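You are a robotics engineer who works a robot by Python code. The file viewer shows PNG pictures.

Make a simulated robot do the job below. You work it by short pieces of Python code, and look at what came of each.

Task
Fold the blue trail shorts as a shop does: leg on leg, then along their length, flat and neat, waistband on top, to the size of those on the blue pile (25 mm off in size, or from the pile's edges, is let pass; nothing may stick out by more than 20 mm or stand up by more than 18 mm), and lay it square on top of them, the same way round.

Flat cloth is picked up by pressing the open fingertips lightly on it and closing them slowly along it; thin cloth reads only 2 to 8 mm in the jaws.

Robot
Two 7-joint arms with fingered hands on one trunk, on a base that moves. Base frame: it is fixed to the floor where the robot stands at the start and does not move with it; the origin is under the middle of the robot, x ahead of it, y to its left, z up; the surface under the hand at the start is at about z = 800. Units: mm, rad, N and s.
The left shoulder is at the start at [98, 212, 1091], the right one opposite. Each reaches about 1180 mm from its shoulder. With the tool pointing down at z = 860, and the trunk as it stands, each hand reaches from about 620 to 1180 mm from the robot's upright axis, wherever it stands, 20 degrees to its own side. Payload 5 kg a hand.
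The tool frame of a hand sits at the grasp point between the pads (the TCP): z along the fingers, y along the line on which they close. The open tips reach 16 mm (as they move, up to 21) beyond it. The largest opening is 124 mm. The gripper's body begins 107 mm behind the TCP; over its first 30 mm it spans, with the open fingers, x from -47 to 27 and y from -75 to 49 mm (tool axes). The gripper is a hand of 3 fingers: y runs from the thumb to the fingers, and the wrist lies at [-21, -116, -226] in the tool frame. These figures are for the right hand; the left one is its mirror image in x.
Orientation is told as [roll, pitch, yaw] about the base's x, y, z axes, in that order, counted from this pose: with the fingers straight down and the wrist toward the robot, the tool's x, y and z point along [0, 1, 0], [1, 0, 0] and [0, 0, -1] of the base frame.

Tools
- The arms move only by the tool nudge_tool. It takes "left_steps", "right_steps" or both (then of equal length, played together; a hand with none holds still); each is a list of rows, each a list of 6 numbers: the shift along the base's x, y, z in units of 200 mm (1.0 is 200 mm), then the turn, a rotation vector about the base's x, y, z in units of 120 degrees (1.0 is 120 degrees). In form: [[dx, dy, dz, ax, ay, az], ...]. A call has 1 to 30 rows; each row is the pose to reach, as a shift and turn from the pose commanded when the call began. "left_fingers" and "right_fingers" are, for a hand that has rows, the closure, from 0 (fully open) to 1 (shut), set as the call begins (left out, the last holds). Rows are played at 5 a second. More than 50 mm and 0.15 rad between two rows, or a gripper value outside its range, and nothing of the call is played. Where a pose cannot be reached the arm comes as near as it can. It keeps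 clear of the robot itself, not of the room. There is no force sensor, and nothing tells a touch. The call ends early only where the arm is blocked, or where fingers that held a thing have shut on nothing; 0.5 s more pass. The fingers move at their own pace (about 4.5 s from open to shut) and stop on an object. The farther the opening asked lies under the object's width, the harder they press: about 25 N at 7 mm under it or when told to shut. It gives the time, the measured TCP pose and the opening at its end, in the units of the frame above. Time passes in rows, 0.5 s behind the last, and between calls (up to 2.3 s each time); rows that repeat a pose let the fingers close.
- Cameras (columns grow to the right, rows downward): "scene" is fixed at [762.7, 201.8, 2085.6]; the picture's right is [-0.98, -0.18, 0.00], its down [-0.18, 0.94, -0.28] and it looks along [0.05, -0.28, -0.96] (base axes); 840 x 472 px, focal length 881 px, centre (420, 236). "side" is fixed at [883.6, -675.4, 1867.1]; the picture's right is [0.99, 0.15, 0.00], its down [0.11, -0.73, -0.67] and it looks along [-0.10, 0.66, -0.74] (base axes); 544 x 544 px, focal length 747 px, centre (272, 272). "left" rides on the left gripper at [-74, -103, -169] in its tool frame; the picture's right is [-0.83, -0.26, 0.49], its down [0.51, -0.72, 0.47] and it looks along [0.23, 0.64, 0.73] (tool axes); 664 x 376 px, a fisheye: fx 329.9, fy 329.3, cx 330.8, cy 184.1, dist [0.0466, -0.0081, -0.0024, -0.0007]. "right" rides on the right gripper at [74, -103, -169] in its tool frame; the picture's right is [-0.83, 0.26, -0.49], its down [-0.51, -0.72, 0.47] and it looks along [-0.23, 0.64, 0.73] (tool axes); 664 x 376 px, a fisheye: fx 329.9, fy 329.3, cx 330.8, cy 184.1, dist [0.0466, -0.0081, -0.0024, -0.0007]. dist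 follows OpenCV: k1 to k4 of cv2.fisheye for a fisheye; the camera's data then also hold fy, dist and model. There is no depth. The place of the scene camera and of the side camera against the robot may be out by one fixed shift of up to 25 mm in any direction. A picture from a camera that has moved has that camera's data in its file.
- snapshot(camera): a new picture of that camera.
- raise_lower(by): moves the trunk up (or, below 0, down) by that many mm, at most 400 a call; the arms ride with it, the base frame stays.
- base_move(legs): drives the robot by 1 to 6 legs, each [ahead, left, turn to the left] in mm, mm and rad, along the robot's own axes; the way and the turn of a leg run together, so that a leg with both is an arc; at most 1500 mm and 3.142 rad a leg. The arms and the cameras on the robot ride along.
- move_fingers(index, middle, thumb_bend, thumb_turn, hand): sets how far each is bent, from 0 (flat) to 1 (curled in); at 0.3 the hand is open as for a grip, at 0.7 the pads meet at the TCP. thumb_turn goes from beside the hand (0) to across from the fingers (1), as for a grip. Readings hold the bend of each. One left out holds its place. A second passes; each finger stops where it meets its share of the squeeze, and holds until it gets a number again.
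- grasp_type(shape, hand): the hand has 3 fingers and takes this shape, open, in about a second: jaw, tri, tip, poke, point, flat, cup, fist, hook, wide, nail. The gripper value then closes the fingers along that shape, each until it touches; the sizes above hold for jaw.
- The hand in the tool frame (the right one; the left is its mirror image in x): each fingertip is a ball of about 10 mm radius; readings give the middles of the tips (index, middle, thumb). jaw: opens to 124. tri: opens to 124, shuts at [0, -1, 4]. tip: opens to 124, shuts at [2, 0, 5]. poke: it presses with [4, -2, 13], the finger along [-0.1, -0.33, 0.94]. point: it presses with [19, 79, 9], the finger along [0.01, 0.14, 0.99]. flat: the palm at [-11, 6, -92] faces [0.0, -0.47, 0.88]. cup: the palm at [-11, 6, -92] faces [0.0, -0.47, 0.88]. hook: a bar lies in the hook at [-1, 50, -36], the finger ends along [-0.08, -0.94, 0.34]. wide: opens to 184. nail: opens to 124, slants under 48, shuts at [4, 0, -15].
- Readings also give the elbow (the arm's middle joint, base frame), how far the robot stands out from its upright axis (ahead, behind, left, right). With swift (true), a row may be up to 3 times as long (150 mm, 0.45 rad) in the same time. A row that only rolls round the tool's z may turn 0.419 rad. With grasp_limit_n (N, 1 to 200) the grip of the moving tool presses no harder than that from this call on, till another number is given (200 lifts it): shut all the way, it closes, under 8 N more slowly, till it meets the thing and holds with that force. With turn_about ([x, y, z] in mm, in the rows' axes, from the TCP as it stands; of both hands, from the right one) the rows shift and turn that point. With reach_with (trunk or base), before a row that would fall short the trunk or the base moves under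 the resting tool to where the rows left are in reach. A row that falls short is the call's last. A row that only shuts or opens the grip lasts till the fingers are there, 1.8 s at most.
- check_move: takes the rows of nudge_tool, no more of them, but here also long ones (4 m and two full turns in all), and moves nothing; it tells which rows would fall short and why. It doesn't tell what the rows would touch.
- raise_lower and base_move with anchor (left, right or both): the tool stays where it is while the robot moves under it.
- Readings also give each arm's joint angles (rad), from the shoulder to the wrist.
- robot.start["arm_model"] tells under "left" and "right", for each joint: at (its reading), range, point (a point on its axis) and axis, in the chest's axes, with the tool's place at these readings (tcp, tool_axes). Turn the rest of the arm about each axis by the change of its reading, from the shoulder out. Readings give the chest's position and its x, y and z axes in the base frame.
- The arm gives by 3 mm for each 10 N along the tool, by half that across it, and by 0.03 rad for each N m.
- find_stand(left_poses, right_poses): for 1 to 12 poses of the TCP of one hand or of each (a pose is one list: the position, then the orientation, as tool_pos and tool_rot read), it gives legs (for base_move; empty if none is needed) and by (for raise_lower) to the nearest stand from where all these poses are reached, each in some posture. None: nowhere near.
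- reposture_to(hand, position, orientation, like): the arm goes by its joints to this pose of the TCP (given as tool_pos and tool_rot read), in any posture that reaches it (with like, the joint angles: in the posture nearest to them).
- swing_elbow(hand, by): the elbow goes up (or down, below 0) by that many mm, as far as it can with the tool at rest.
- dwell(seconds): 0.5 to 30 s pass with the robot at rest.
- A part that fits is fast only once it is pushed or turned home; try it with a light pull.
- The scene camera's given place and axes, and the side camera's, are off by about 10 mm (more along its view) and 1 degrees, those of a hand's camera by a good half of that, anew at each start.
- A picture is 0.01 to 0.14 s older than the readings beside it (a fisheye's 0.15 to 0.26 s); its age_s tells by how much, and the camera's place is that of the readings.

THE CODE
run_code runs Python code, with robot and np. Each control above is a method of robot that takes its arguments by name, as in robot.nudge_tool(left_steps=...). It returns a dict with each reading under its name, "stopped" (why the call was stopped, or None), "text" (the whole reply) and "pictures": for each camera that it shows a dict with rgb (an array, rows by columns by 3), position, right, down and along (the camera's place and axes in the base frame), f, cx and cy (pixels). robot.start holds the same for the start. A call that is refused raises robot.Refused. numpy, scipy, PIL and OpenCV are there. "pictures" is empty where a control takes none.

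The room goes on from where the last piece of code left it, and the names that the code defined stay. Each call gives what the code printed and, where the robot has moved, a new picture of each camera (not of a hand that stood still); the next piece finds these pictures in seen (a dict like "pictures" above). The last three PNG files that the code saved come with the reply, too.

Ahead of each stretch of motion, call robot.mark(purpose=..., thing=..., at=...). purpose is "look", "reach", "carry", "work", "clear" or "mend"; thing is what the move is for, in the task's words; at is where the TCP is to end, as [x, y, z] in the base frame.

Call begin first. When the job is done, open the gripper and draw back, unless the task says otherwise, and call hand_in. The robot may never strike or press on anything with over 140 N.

Request:
begin()

```text
The code runs in /workdir/runs/start0.
t: 0.0
left_tool_pos: [657.5, 309.9, 1067.9]
left_tool_rot: [-0.002, -0.004, 0.007]
left_gripper_width: 123.8
left_shape: jaw
left_bend: [0.3, 0.3, 0.3, 0.97]
left_fingertips: [[-9.0, 71.5, 3.2], [15.9, 72.5, 5.0], [0.1, -71.3, 1.9]]
left_joint angles: [1.955, 1.147, -0.778, 2.152, 1.265, -1.707, 0.853]
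left_elbow: [317.8, 637.1, 1063.1]
right_tool_pos: [648.7, -251.6, 1117.5]
right_tool_rot: [-0.002, 0.007, 0.0]
right_gripper_width: 123.8
right_shape: jaw
right_bend: [0.3, 0.3, 0.3, 0.97]
right_fingertips: [[8.4, 71.3, 4.1], [-15.6, 71.9, 4.9], [-0.1, -72.2, 1.9]]
right_joint angles: [2.302, 1.075, -1.07, 2.135, -1.77, 1.719, -2.159]
right_elbow: [350.0, -616.9, 1135.1]
trunk travel left (down, up): [-280.0, 283.0]
robot x, y, heading: [-1.4, -2.4, 0.001]
stands out: [750.0, 300.0, 730.0, 710.0]
chest position: [82.0, -0.1, 1103.0]
chest axes: [[0.8099, 0.0, -0.5866], [0.0, 1.0, 0.0], [0.5866, 0.0, 0.8099]]
at 0 s; pictures: scene, right, left, side
```

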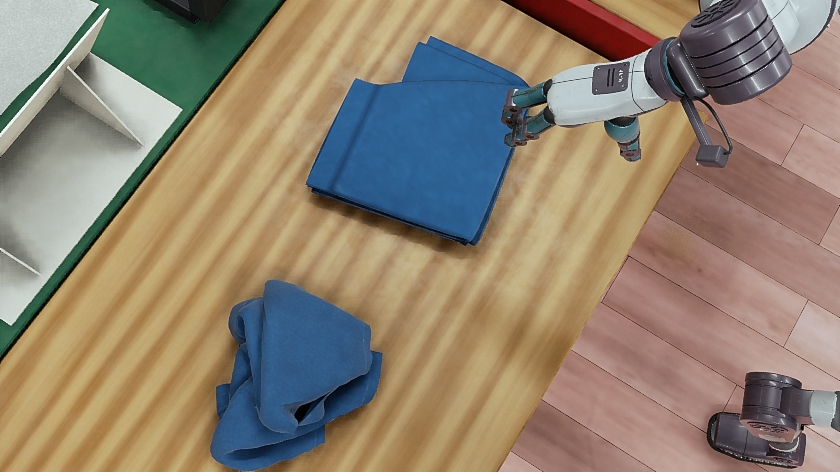

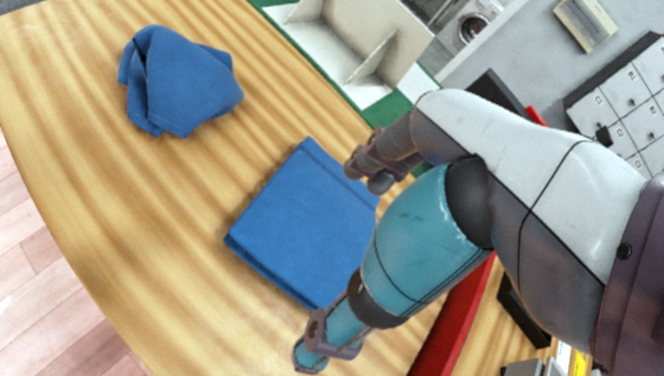

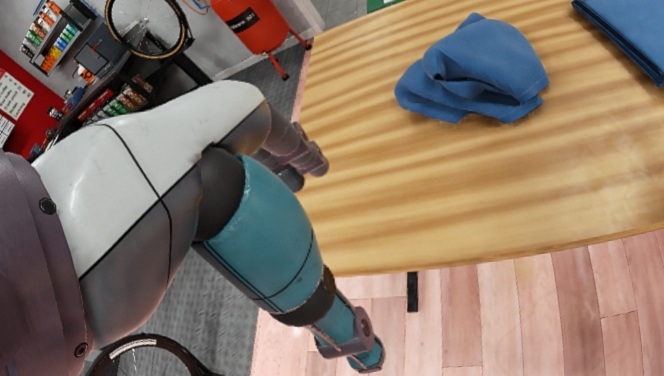

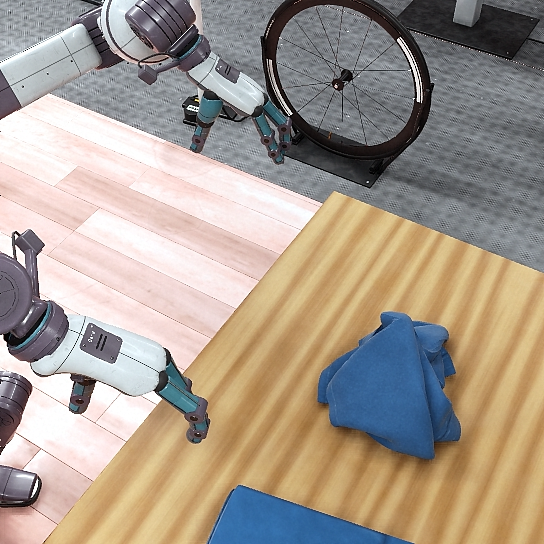

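```python
import numpy as np, cv2, json
from PIL import Image
S=robot.start
print(S.keys())
P=S['pictures']
for k,v in P.items():
    print(k,{a:(b if a!='rgb' else b.shape) for a,b in v.items()})
print(S['arm_model'])
def up(img,box,s,name):
    x0,y0,x1,y1=box
    im=Image.fromarray(img[y0:y1,x0:x1]).resize((int((x1-x0)*s),int((y1-y0)*s)),Image.LANCZOS)
    im.save(name)
up(P['scene']['rgb'],(180,260,420,472),4.5,'a.png')
up(P['scene']['rgb'],(280,20,560,270),4,'b.png')
up(P['side']['rgb'],(290,290,490,480),5,'c.png')
```

```text
dict_keys(['stopped', 'text', 't', 'left_tool_pos', 'left_tool_rot', 'left_gripper_width', 'left_shape', 'left_bend', 'left_fingertips', 'left_joint angles', 'left_elbow', 'right_tool_pos', 'right_tool_rot', 'right_gripper_width', 'right_shape', 'right_bend', 'right_fingertips', 'right_joint angles', 'right_elbow', 'trunk travel left (down, up)', 'robot x, y, heading', 'stands out', 'chest position', 'chest axes', 'pictures', 'arm_model'])
scene {'position': array([ 762.7,  201.8, 2085.6]), 'right': array([-0.9829, -0.1841,  0.    ]), 'down': array([-0.1765,  0.9427, -0.283 ]), 'along': array([ 0.0521, -0.2781, -0.9591]), 'f': 880.8, 'cx': 420.0, 'cy': 236.0, 'age_s': 0.091, 'rgb': (472, 840, 3)}
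right {'position': array([ 545.8, -177.2, 1287.1]), 'right': array([ 0.265 , -0.8292,  0.4922]), 'down': array([-0.725 , -0.5079, -0.4652]), 'along': array([ 0.6357, -0.2336, -0.7357]), 'f': 329.9, 'cx': 330.8, 'cy': 184.1, 'fy': 329.3, 'dist': array([ 0.0466, -0.0081, -0.0024, -0.0007]), 'model': 'fisheye', 'age_s': 0.167, 'rgb': (376, 664, 3)}
left {'position': array([ 553. ,  236.6, 1236.2]), 'right': array([-0.2549, -0.833 , -0.491 ]), 'down': array([-0.7233,  0.5012, -0.4749]), 'along': array([ 0.6417,  0.2341, -0.7304]), 'f': 329.9, 'cx': 330.8, 'cy': 184.1, 'fy': 329.3, 'dist': array([ 0.0466, -0.0081, -0.0024, -0.0007]), 'model': 'fisheye', 'age_s': 0.229, 'rgb': (376, 664, 3)}
side {'position': array([ 883.6, -675.4, 1867.1]), 'right': array([0.9887, 0.1496, 0.    ]), 'down': array([ 0.1108, -0.7321, -0.6722]), 'along': array([-0.1006,  0.6646, -0.7404]), 'f': 747.3, 'cx': 272.0, 'cy': 272.0, 'age_s': 0.124, 'rgb': (544, 544, 3)}
{'left': {'at': [1.95547, 1.14633, -0.77929, 2.15251, 1.26606, -1.70606, 0.85364], 'range': [[-1.15192, 2.96706], [-0.40143, 2.56563], [-2.56563, 2.56563], [0.03491, 2.51327], [-2.86234, 2.86234], [-2.00713, 2.00713], [-3.00197, 3.00197]], 'point': [[20.0, 127.9, 0.0], [20.0, 211.7, 0.0], [74.8, 342.5, 22.2], [214.3, 637.3, 106.2], [241.2, 554.0, 222.9], [260.2, 331.0, 423.1], [312.8, 331.2, 407.2]], 'axis': [[0.0, -1.0, 0.0], [-0.3752, 0.0, 0.9269], [-0.3817, -0.9113, -0.1545], [0.8646, -0.293, -0.4081], [-0.0632, 0.7425, -0.6669], [-0.216, -0.6626, -0.7172], [-0.9569, -0.0024, 0.2904]], 'slides': [False, False, False, False, False, False, False], 'tcp': [486.7, 310.0, 309.3], 'tool_axes': [[-0.0044, 1.0, -0.0061], [0.8078, 0.0071, 0.5895], [0.5895, -0.0023, -0.8078]]}, 'right': {'at': [2.30174, 1.07442, -1.06954, 2.13524, -1.76941, 1.7195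, -2.15967], 'range': [[-1.15192, 2.96706], [-0.40143, 2.56563], [-2.56563, 2.56563], [0.03491, 2.51327], [-2.86234, 2.86234], [-2.00713, 2.00713], [-3.00197, 3.00197]], 'point': [[20.0, -128.0, 0.0], [20.0, -211.7, 0.0], [70.9, -337.9, 45.6], [198.7, -617.4, 183.4], [217.8, -519.7, 289.9], [225.1, -272.5, 460.2], [277.6, -272.6, 443.7]], 'axis': [[0.0, -1.0, 0.0], [0.6676, 0.0, -0.7445], [0.3545, -0.8794, 0.3179], [-0.9, -0.2288, 0.3709], [0.0245, 0.8233, 0.5671], [-0.249, 0.5544, -0.7941], [0.9539, -0.0015, -0.3001]], 'slides': [False, False, False, False, False, False, False], 'tcp': [450.4, -251.6, 344.0], 'tool_axes': [[0.001, 1.0, -0.0016], [0.8138, 0.0001, 0.5812], [0.5812, -0.0019, -0.8138]]}}
at 0 s; pictures: a.png, b.png, c.png
```

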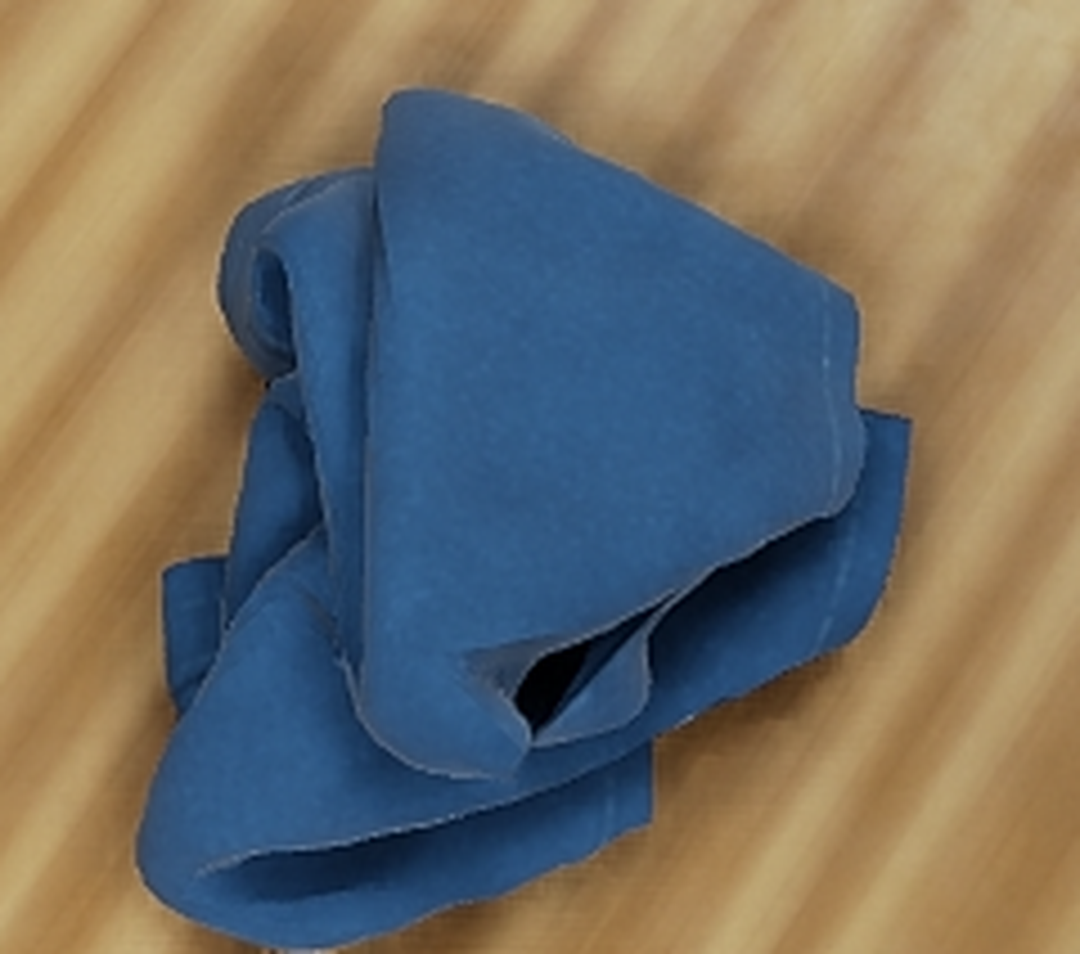

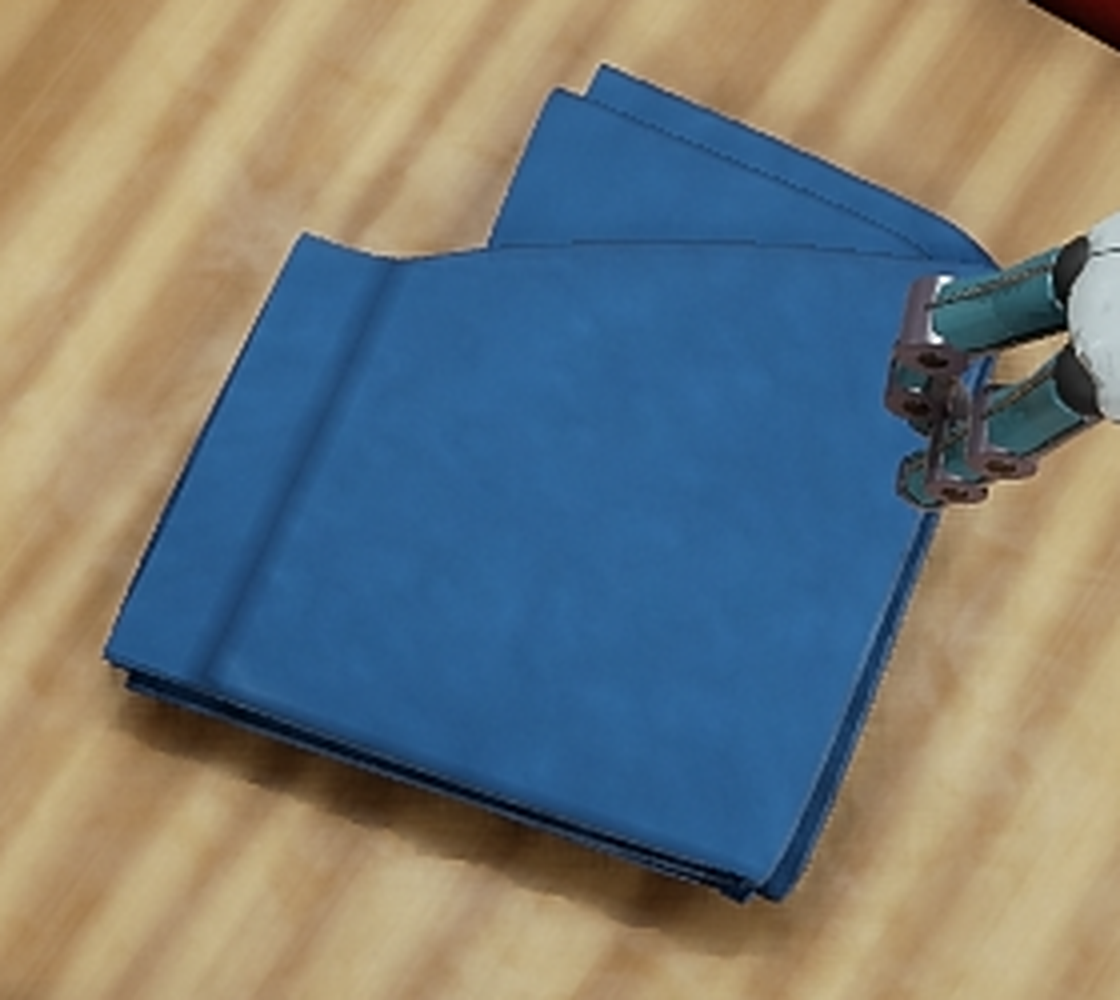

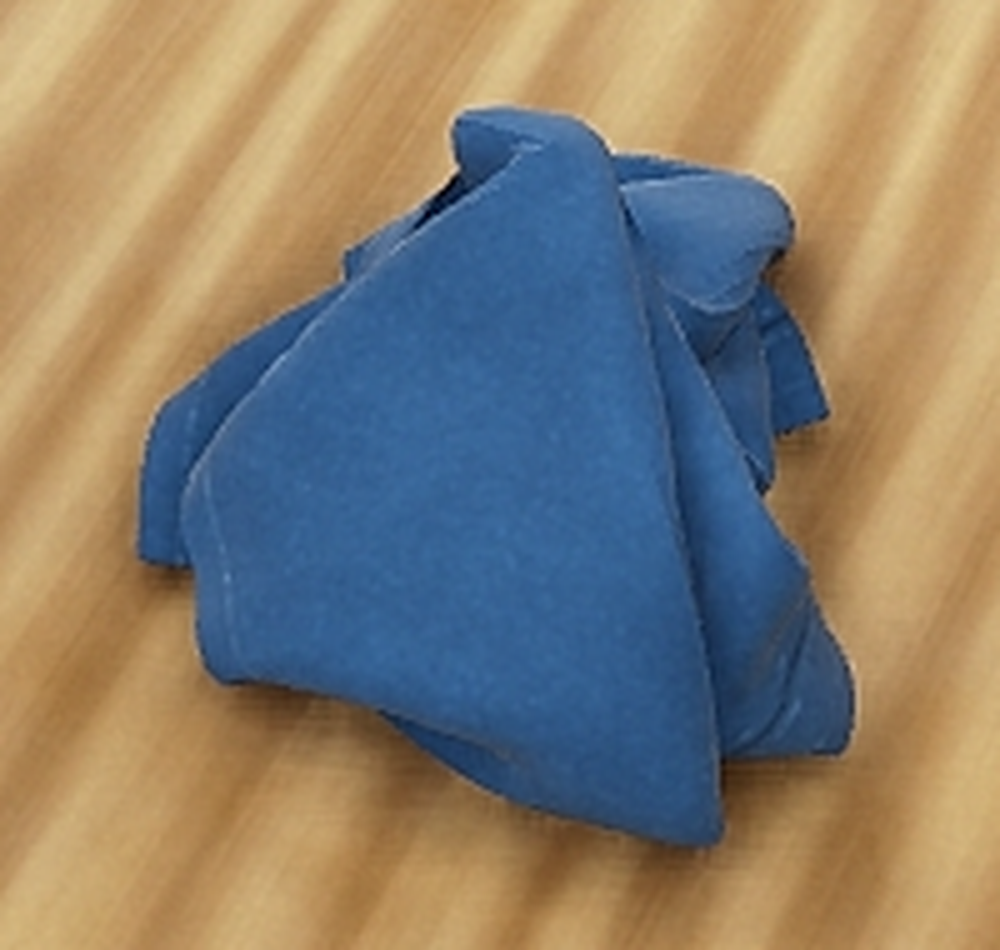

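```python
def ray(c,u,v):
    if c.get('model')=='fisheye':
        K=np.array([[c['f'],0,c['cx']],[0,c['fy'],c['cy']],[0,0,1.]])
        p=cv2.fisheye.undistortPoints(np.array([[[u,v]]],float),K,np.array(c['dist'],float))[0,0]
        a,b=p
    else:
        a=(u-c['cx'])/c['f'];b=(v-c['cy'])/c['f']
    d=np.array(c['along'])+a*np.array(c['right'])+b*np.array(c['down'])
    return d/np.linalg.norm(d)
def hit(c,u,v,z=800):
    d=ray(c,u,v);p=np.array(c['position'],float)
    return p+d*(z-p[2])/d[2]
def proj(c,X):
    X=np.asarray(X,float)
    D=X-np.array(c['position'])
    x=D@np.array(c['right']);y=D@np.array(c['down']);z=D@np.array(c['along'])
    if c.get('model')=='fisheye':
        r=np.hypot(x,y);th=np.arctan2(r,z);k=c['dist']
        td=th*(1+k[0]*th**2+k[1]*th**4+k[2]*th**6+k[3]*th**8)
        s=td/np.maximum(r,1e-9)
        return np.stack([c['cx']+c['f']*x*s,c['cy']+c['fy']*y*s],-1)
    return np.stack([c['cx']+c['f']*x/z,c['cy']+c['f']*y/z],-1)
def tri(obs):
    A=np.zeros((3,3));b=np.zeros(3)
    for c,u,v in obs:
        d=ray(c,u,v);M=np.eye(3)-np.outer(d,d);A+=M;b+=M@np.array(c['position'])
    X=np.linalg.solve(A,b)
    return X,[np.round(proj(c,X)-[u,v],1) for c,u,v in obs]
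def ortho(c,z=800,xr=(450,1450),yr=(-650,650),s=1.0,grid=100,name=None):
    # picture: up = +x, left = +y
    xs=np.arange(xr[1],xr[0],-1/s);ys=np.arange(yr[1],yr[0],-1/s)
    Y,X=np.meshgrid(ys,xs)
    uv=proj(c,np.stack([X,Y,np.full_like(X,z)],-1)).astype(np.float32)
    im=cv2.remap(np.ascontiguousarray(c['rgb']),uv[...,0],uv[...,1],cv2.INTER_CUBIC)
    if grid:
        ov=im.copy()
        for x in range(int(np.ceil(xr[0]/grid))*grid,xr[1]+1,grid):
            r=int((xr[1]-x)*s);cv2.line(ov,(0,r),(im.shape[1],r),(255,255,255),1)
        for y in range(int(np.ceil(yr[0]/grid))*grid,yr[1]+1,grid):
            q=int((yr[1]-y)*s);cv2.line(ov,(q,0),(q,im.shape[0]),(255,255,255),1)
        im=cv2.addWeighted(ov,0.3,im,0.7,0)
        for x in range(int(np.ceil(xr[0]/grid))*grid,xr[1]+1,grid):
            r=int((xr[1]-x)*s);cv2.putText(im,str(x),(2,r-2),0,0.4,(255,0,0),1)
        for y in range(int(np.ceil(yr[0]/grid))*grid,yr[1]+1,grid):
            q=int((yr[1]-y)*s);cv2.putText(im,str(y),(q+2,12),0,0.4,(255,0,0),1)
    if name: Image.fromarray(im).save(name)
    return im
ortho(P['scene'],xr=(350,1550),yr=(-700,700),s=0.8,name='a.png')
ortho(P['side'],xr=(350,1550),yr=(-700,900),s=0.7,name='b.png')
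a=ortho(P['left'],xr=(350,1550),yr=(-700,900),s=0.5);b=ortho(P['right'],xr=(350,1550),yr=(-700,900),s=0.5)
Image.fromarray(np.hstack([a,b])).save('c.png')
```

```text
at 0 s; pictures: a.png, b.png, c.png
```

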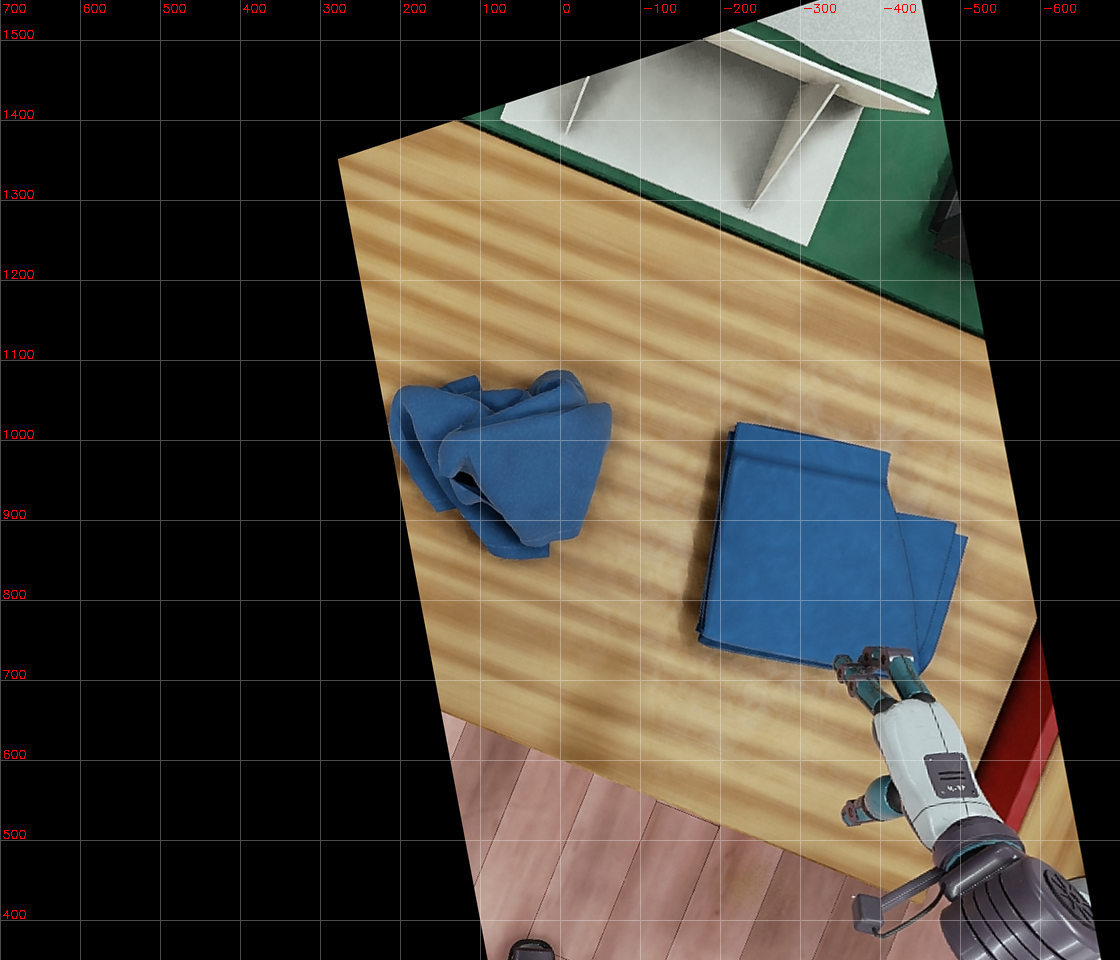

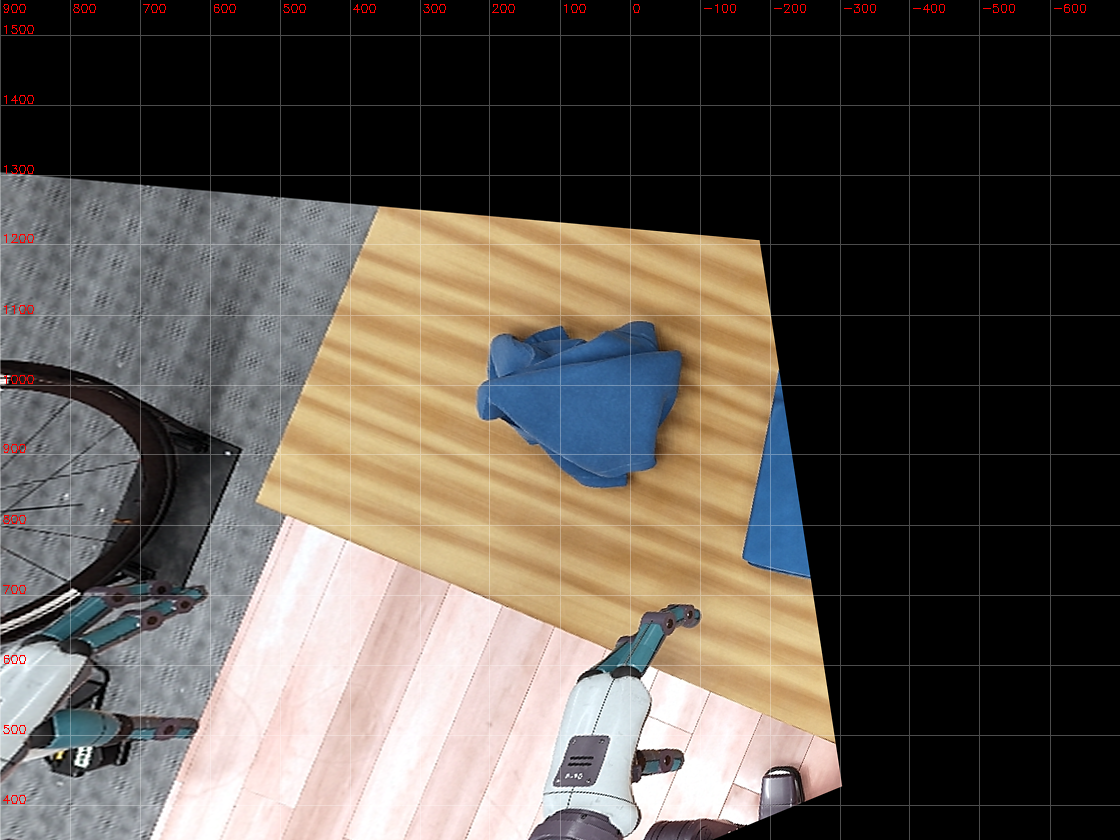

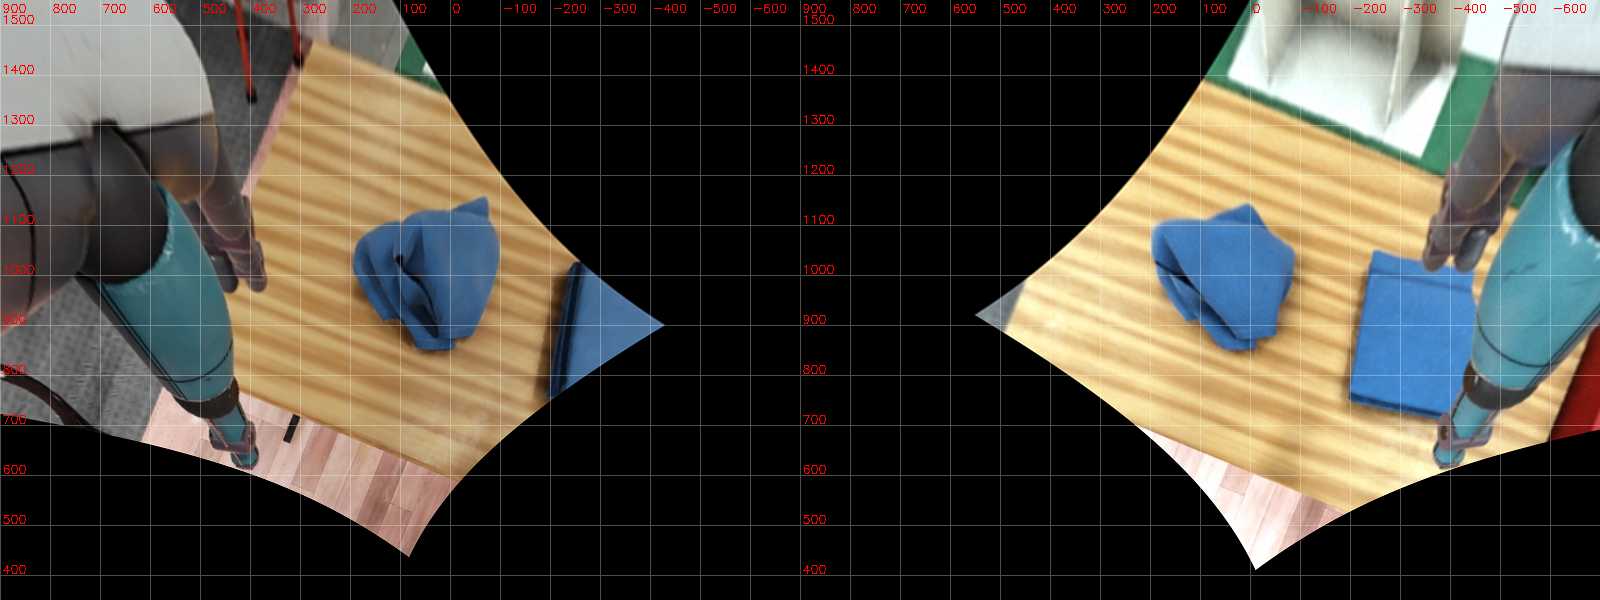

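```python
def stack(cam,n=6):
    L=[robot.snapshot(camera=cam) for i in range(n)]
    c=dict(L[0]['pictures'][cam])
    c['rgb']=np.mean([l['pictures'][cam]['rgb'].astype(float) for l in L],0).round().astype(np.uint8)
    return c
def enh(img,box,s,name=None,g=0.7,lo=0.5,hi=99.7):
    x0,y0,x1,y1=box
    a=img[y0:y1,x0:x1].astype(np.float32)
    a=cv2.resize(a,None,fx=s,fy=s,interpolation=cv2.INTER_CUBIC)
    a=np.clip(a/255,0,1)**g
    l,h=np.percentile(a,[lo,hi]);a=np.clip((a-l)/(h-l),0,1)
    a=(a*255).astype(np.uint8)
    if name: Image.fromarray(a).save(name)
    return a
r=robot.snapshot(camera='left');print(r.keys(), r.get('t'))
C0={k:stack(k,4) for k in ['left','right','scene','side']}
print(np.abs(C0['left']['rgb'].astype(int)-P['left']['rgb']).mean())
enh(C0['left']['rgb'],(385,0,565,135),6,'a.png')
enh(C0['right']['rgb'],(105,15,255,145),7,'b.png')
enh(C0['scene']['rgb'],(200,270,395,472),5.5,'c.png')
```

```text
dict_keys(['stopped', 'text', 'taken', 'pictures']) None
1.5034673267538239
at 0 s; pictures: a.png, b.png, c.png
```

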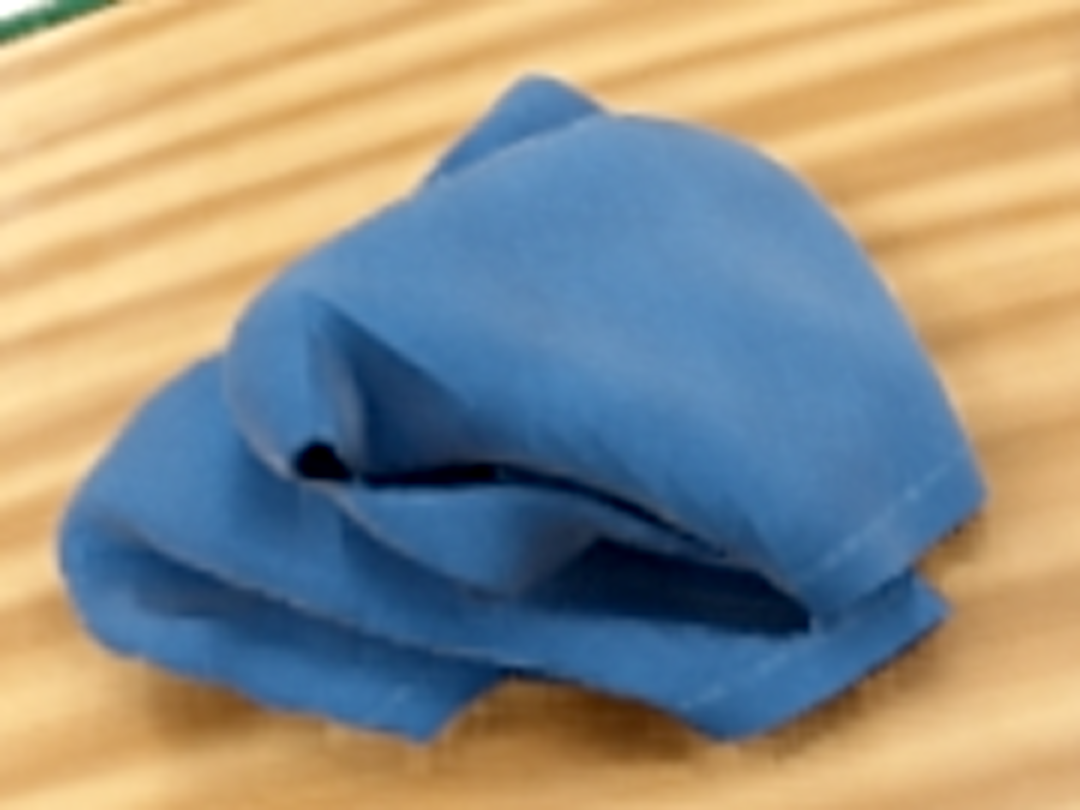

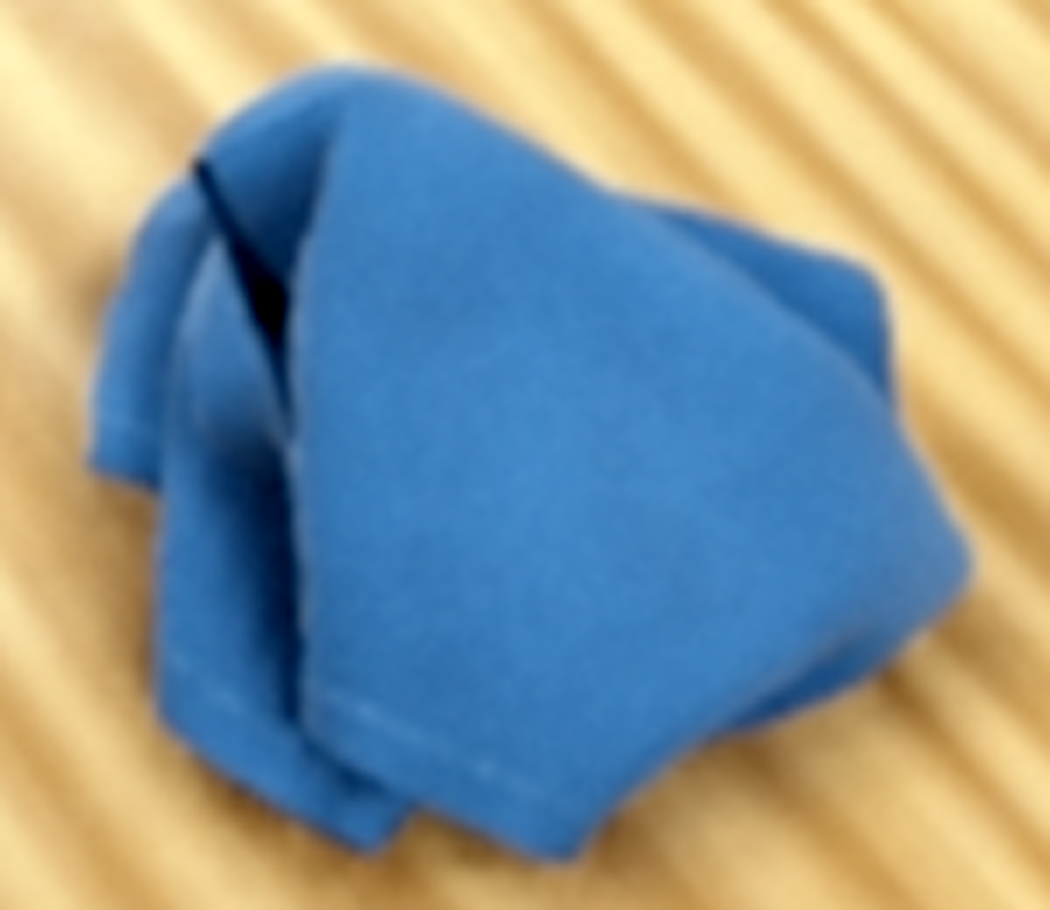

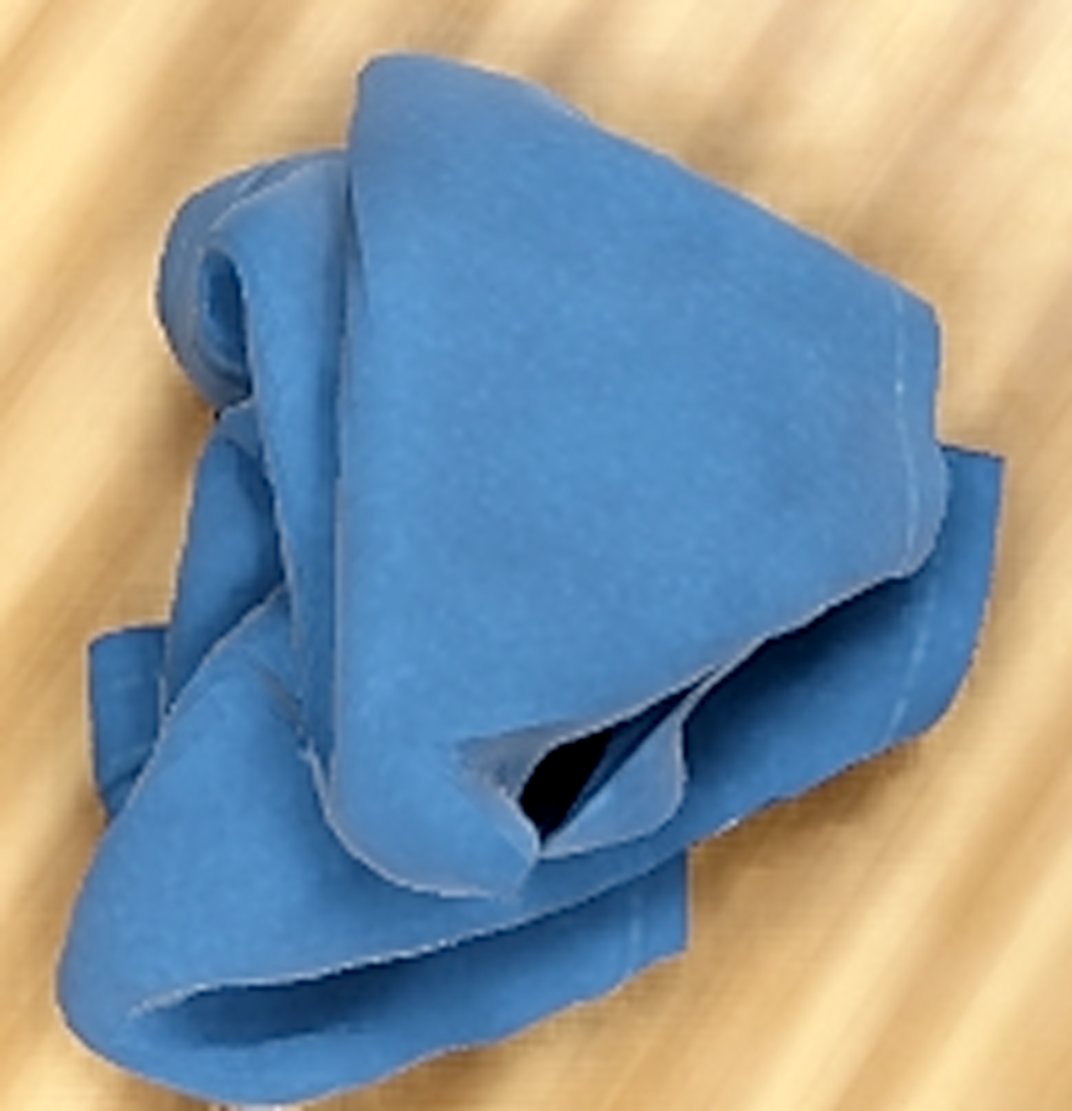

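```python
C0['scene']=stack('scene',16);C0['side']=stack('side',16)
def blue(img,box,s,name,lo=40,hi=190,ch=2):
    x0,y0,x1,y1=box
    a=img[y0:y1,x0:x1,ch].astype(np.float32)
    a=cv2.resize(a,None,fx=s,fy=s,interpolation=cv2.INTER_CUBIC)
    a=np.clip((a-lo)/(hi-lo),0,1)
    Image.fromarray((a*255).astype(np.uint8)).save(name)
enh(C0['scene']['rgb'],(205,285,285,435),8,'a.png',g=0.6)
enh(C0['side']['rgb'],(400,310,475,455),8,'b.png',g=0.6)
blue(C0['side']['rgb'],(310,300,470,465),7,'c.png',30,170)
```

```text
at 0 s; pictures: a.png, b.png, c.png
```

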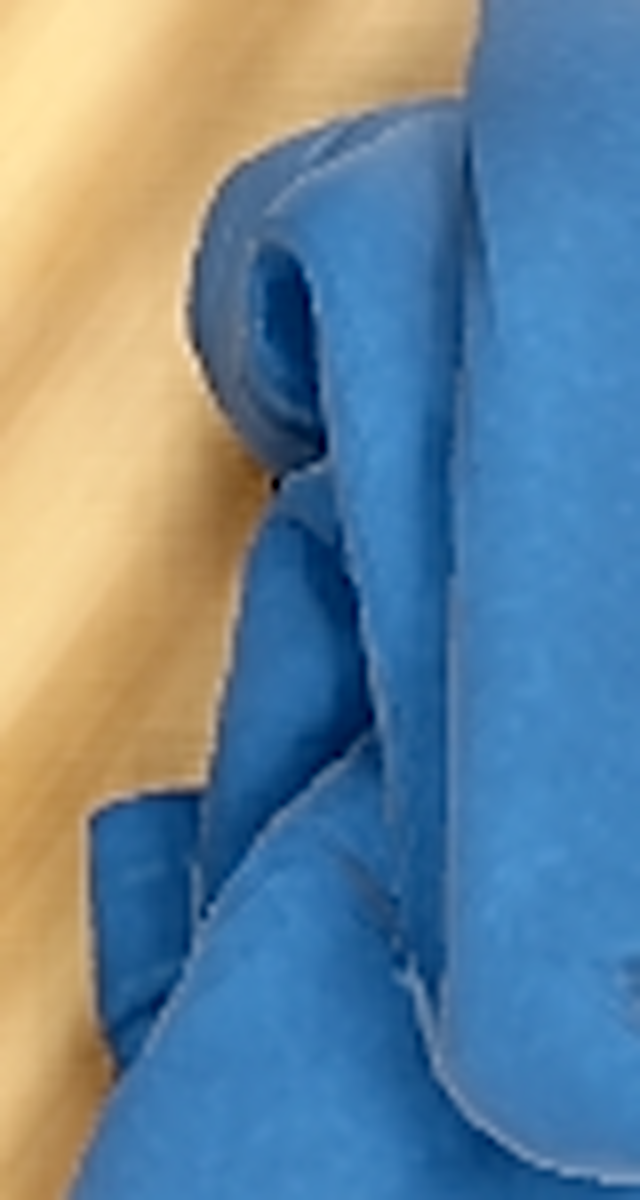

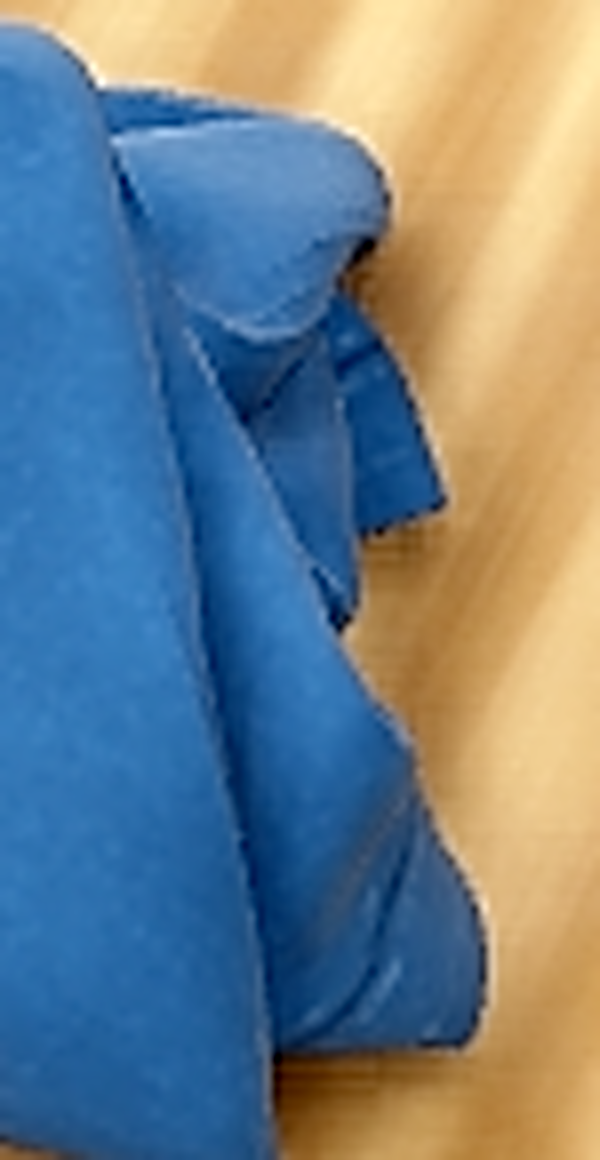

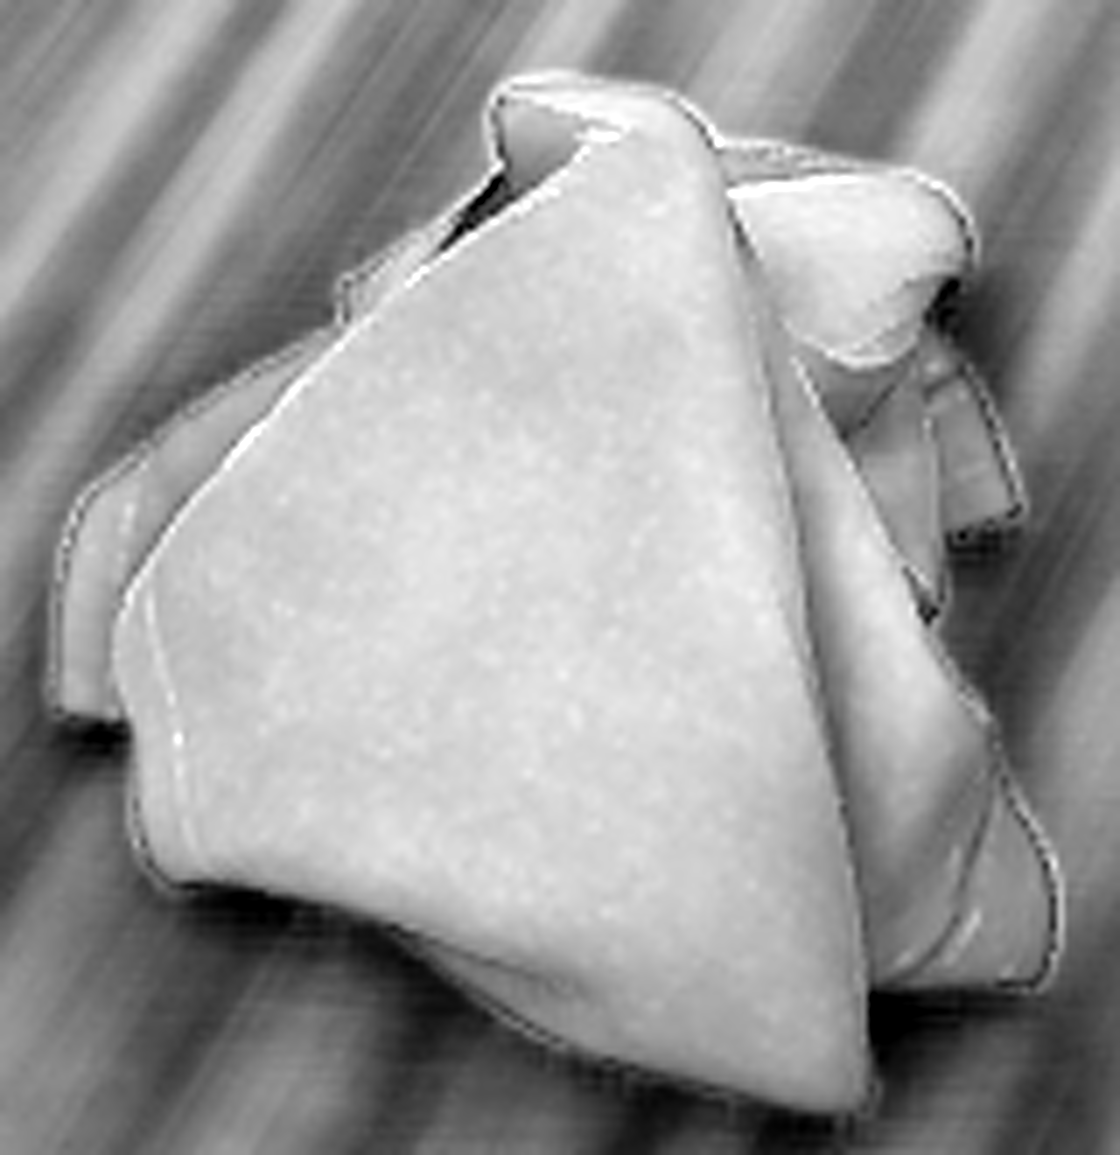

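```python
from scipy.spatial.transform import Rotation as Rot
R0=np.array([[0,1,0],[1,0,0],[0,0,-1.]]).T
def Rtool(rpy): return Rot.from_euler('xyz',rpy).as_matrix()@R0
def tips(st,h):
    return np.array(st[h+'_tool_pos'])+np.array(st[h+'_fingertips'])@Rtool(st[h+'_tool_rot']).T
def overlay(c,pts,box,s,rad=10,g=0.7):
    a=enh(c['rgb'],box,s,g=g).copy()
    for X in pts:
        uv=proj(c,X);d=np.linalg.norm(X-c['position'])
        p=((uv-np.array(box[:2]))*s)
        cv2.circle(a,(int(p[0]),int(p[1])),max(2,int(rad*c['f']/d*s)),(255,0,0),1)
        cv2.circle(a,(int(p[0]),int(p[1])),1,(255,0,0),-1)
    return a
TR=tips(S,'right');TL=tips(S,'left')
Image.fromarray(overlay(C0['scene'],TR,(490,70,660,180),6)).save('a.png')
Image.fromarray(np.vstack([overlay(C0['side'],TR,(60,360,230,460),6),overlay(C0['side'],TL,(150,80,320,180),6)])).save('b.png')
Image.fromarray(np.hstack([overlay(C0['left'],TL,(240,100,420,376),3),overlay(C0['right'],TR,(260,100,440,376),3)])).save('c.png')
H1=dict(scene=(382.7,353.3),side=(317.4,401.7),left=(543,100.8),right=(158.1,137.1))
H2=dict(scene=(325.1,441.8),side=(358.6,340),left=(455.8,123.8),right=(117.6,81.4))
W1=dict(scene=(216.25,387.25),side=(455.9,373.1))
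for H in (H1,H2,W1):
    print(tri([(C0[k],*H[k]) for k in H]))
    print('  fixed',tri([(C0[k],*H[k]) for k in ('scene','side')]))
    if 'left' in H: print('  hands',tri([(C0[k],*H[k]) for k in ('left','right')]))
print(hit(C0['scene'],708,430,100),hit(C0['scene'],745,395,200))
```

```text
(array([8.54992749e+02, 3.13379555e-01, 7.99424206e+02]), [array([  0.8, -10. ]), array([-1.6,  2.5]), array([-3.9,  2.8]), array([-5.2, -3.9])])
  fixed (array([855.47112165,  13.3400894 , 786.90009362]), [array([-0.9, -0. ]), array([-0.8,  0. ])])
  hands (array([857.03471381, -10.31875015, 795.94473913]), [array([0.3, 0.4]), array([ 0.2, -0.4])])
(array([913.49887353, 141.43597174, 793.7886745 ]), [array([-0.7, -9.2]), array([-1.6,  3. ]), array([-4.2,  2.4]), array([-4.2, -2.7])])
  fixed (array([913.38026508, 153.89893874, 786.13389797]), [array([-1.9, -0.1]), array([-1.5,  0. ])])
  hands (array([915.5924816 , 132.35606391, 790.78274536]), [array([-0.,  0.]), array([-0.,  0.])])
(array([1086.24921172,  106.9969944 ,  786.54631869]), [array([-1.6, -0.1]), array([-1.4,  0.1])])
  fixed (array([1086.24921172,  106.9969944 ,  786.54631869]), [array([-1.6, -0.1]), array([-1.4,  0.1])])
[163.65797672 -52.1996345  100.        ] [ 123.5165305  -126.44974386  200.        ]
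at 0 s; pictures: a.png, b.png, c.png
```

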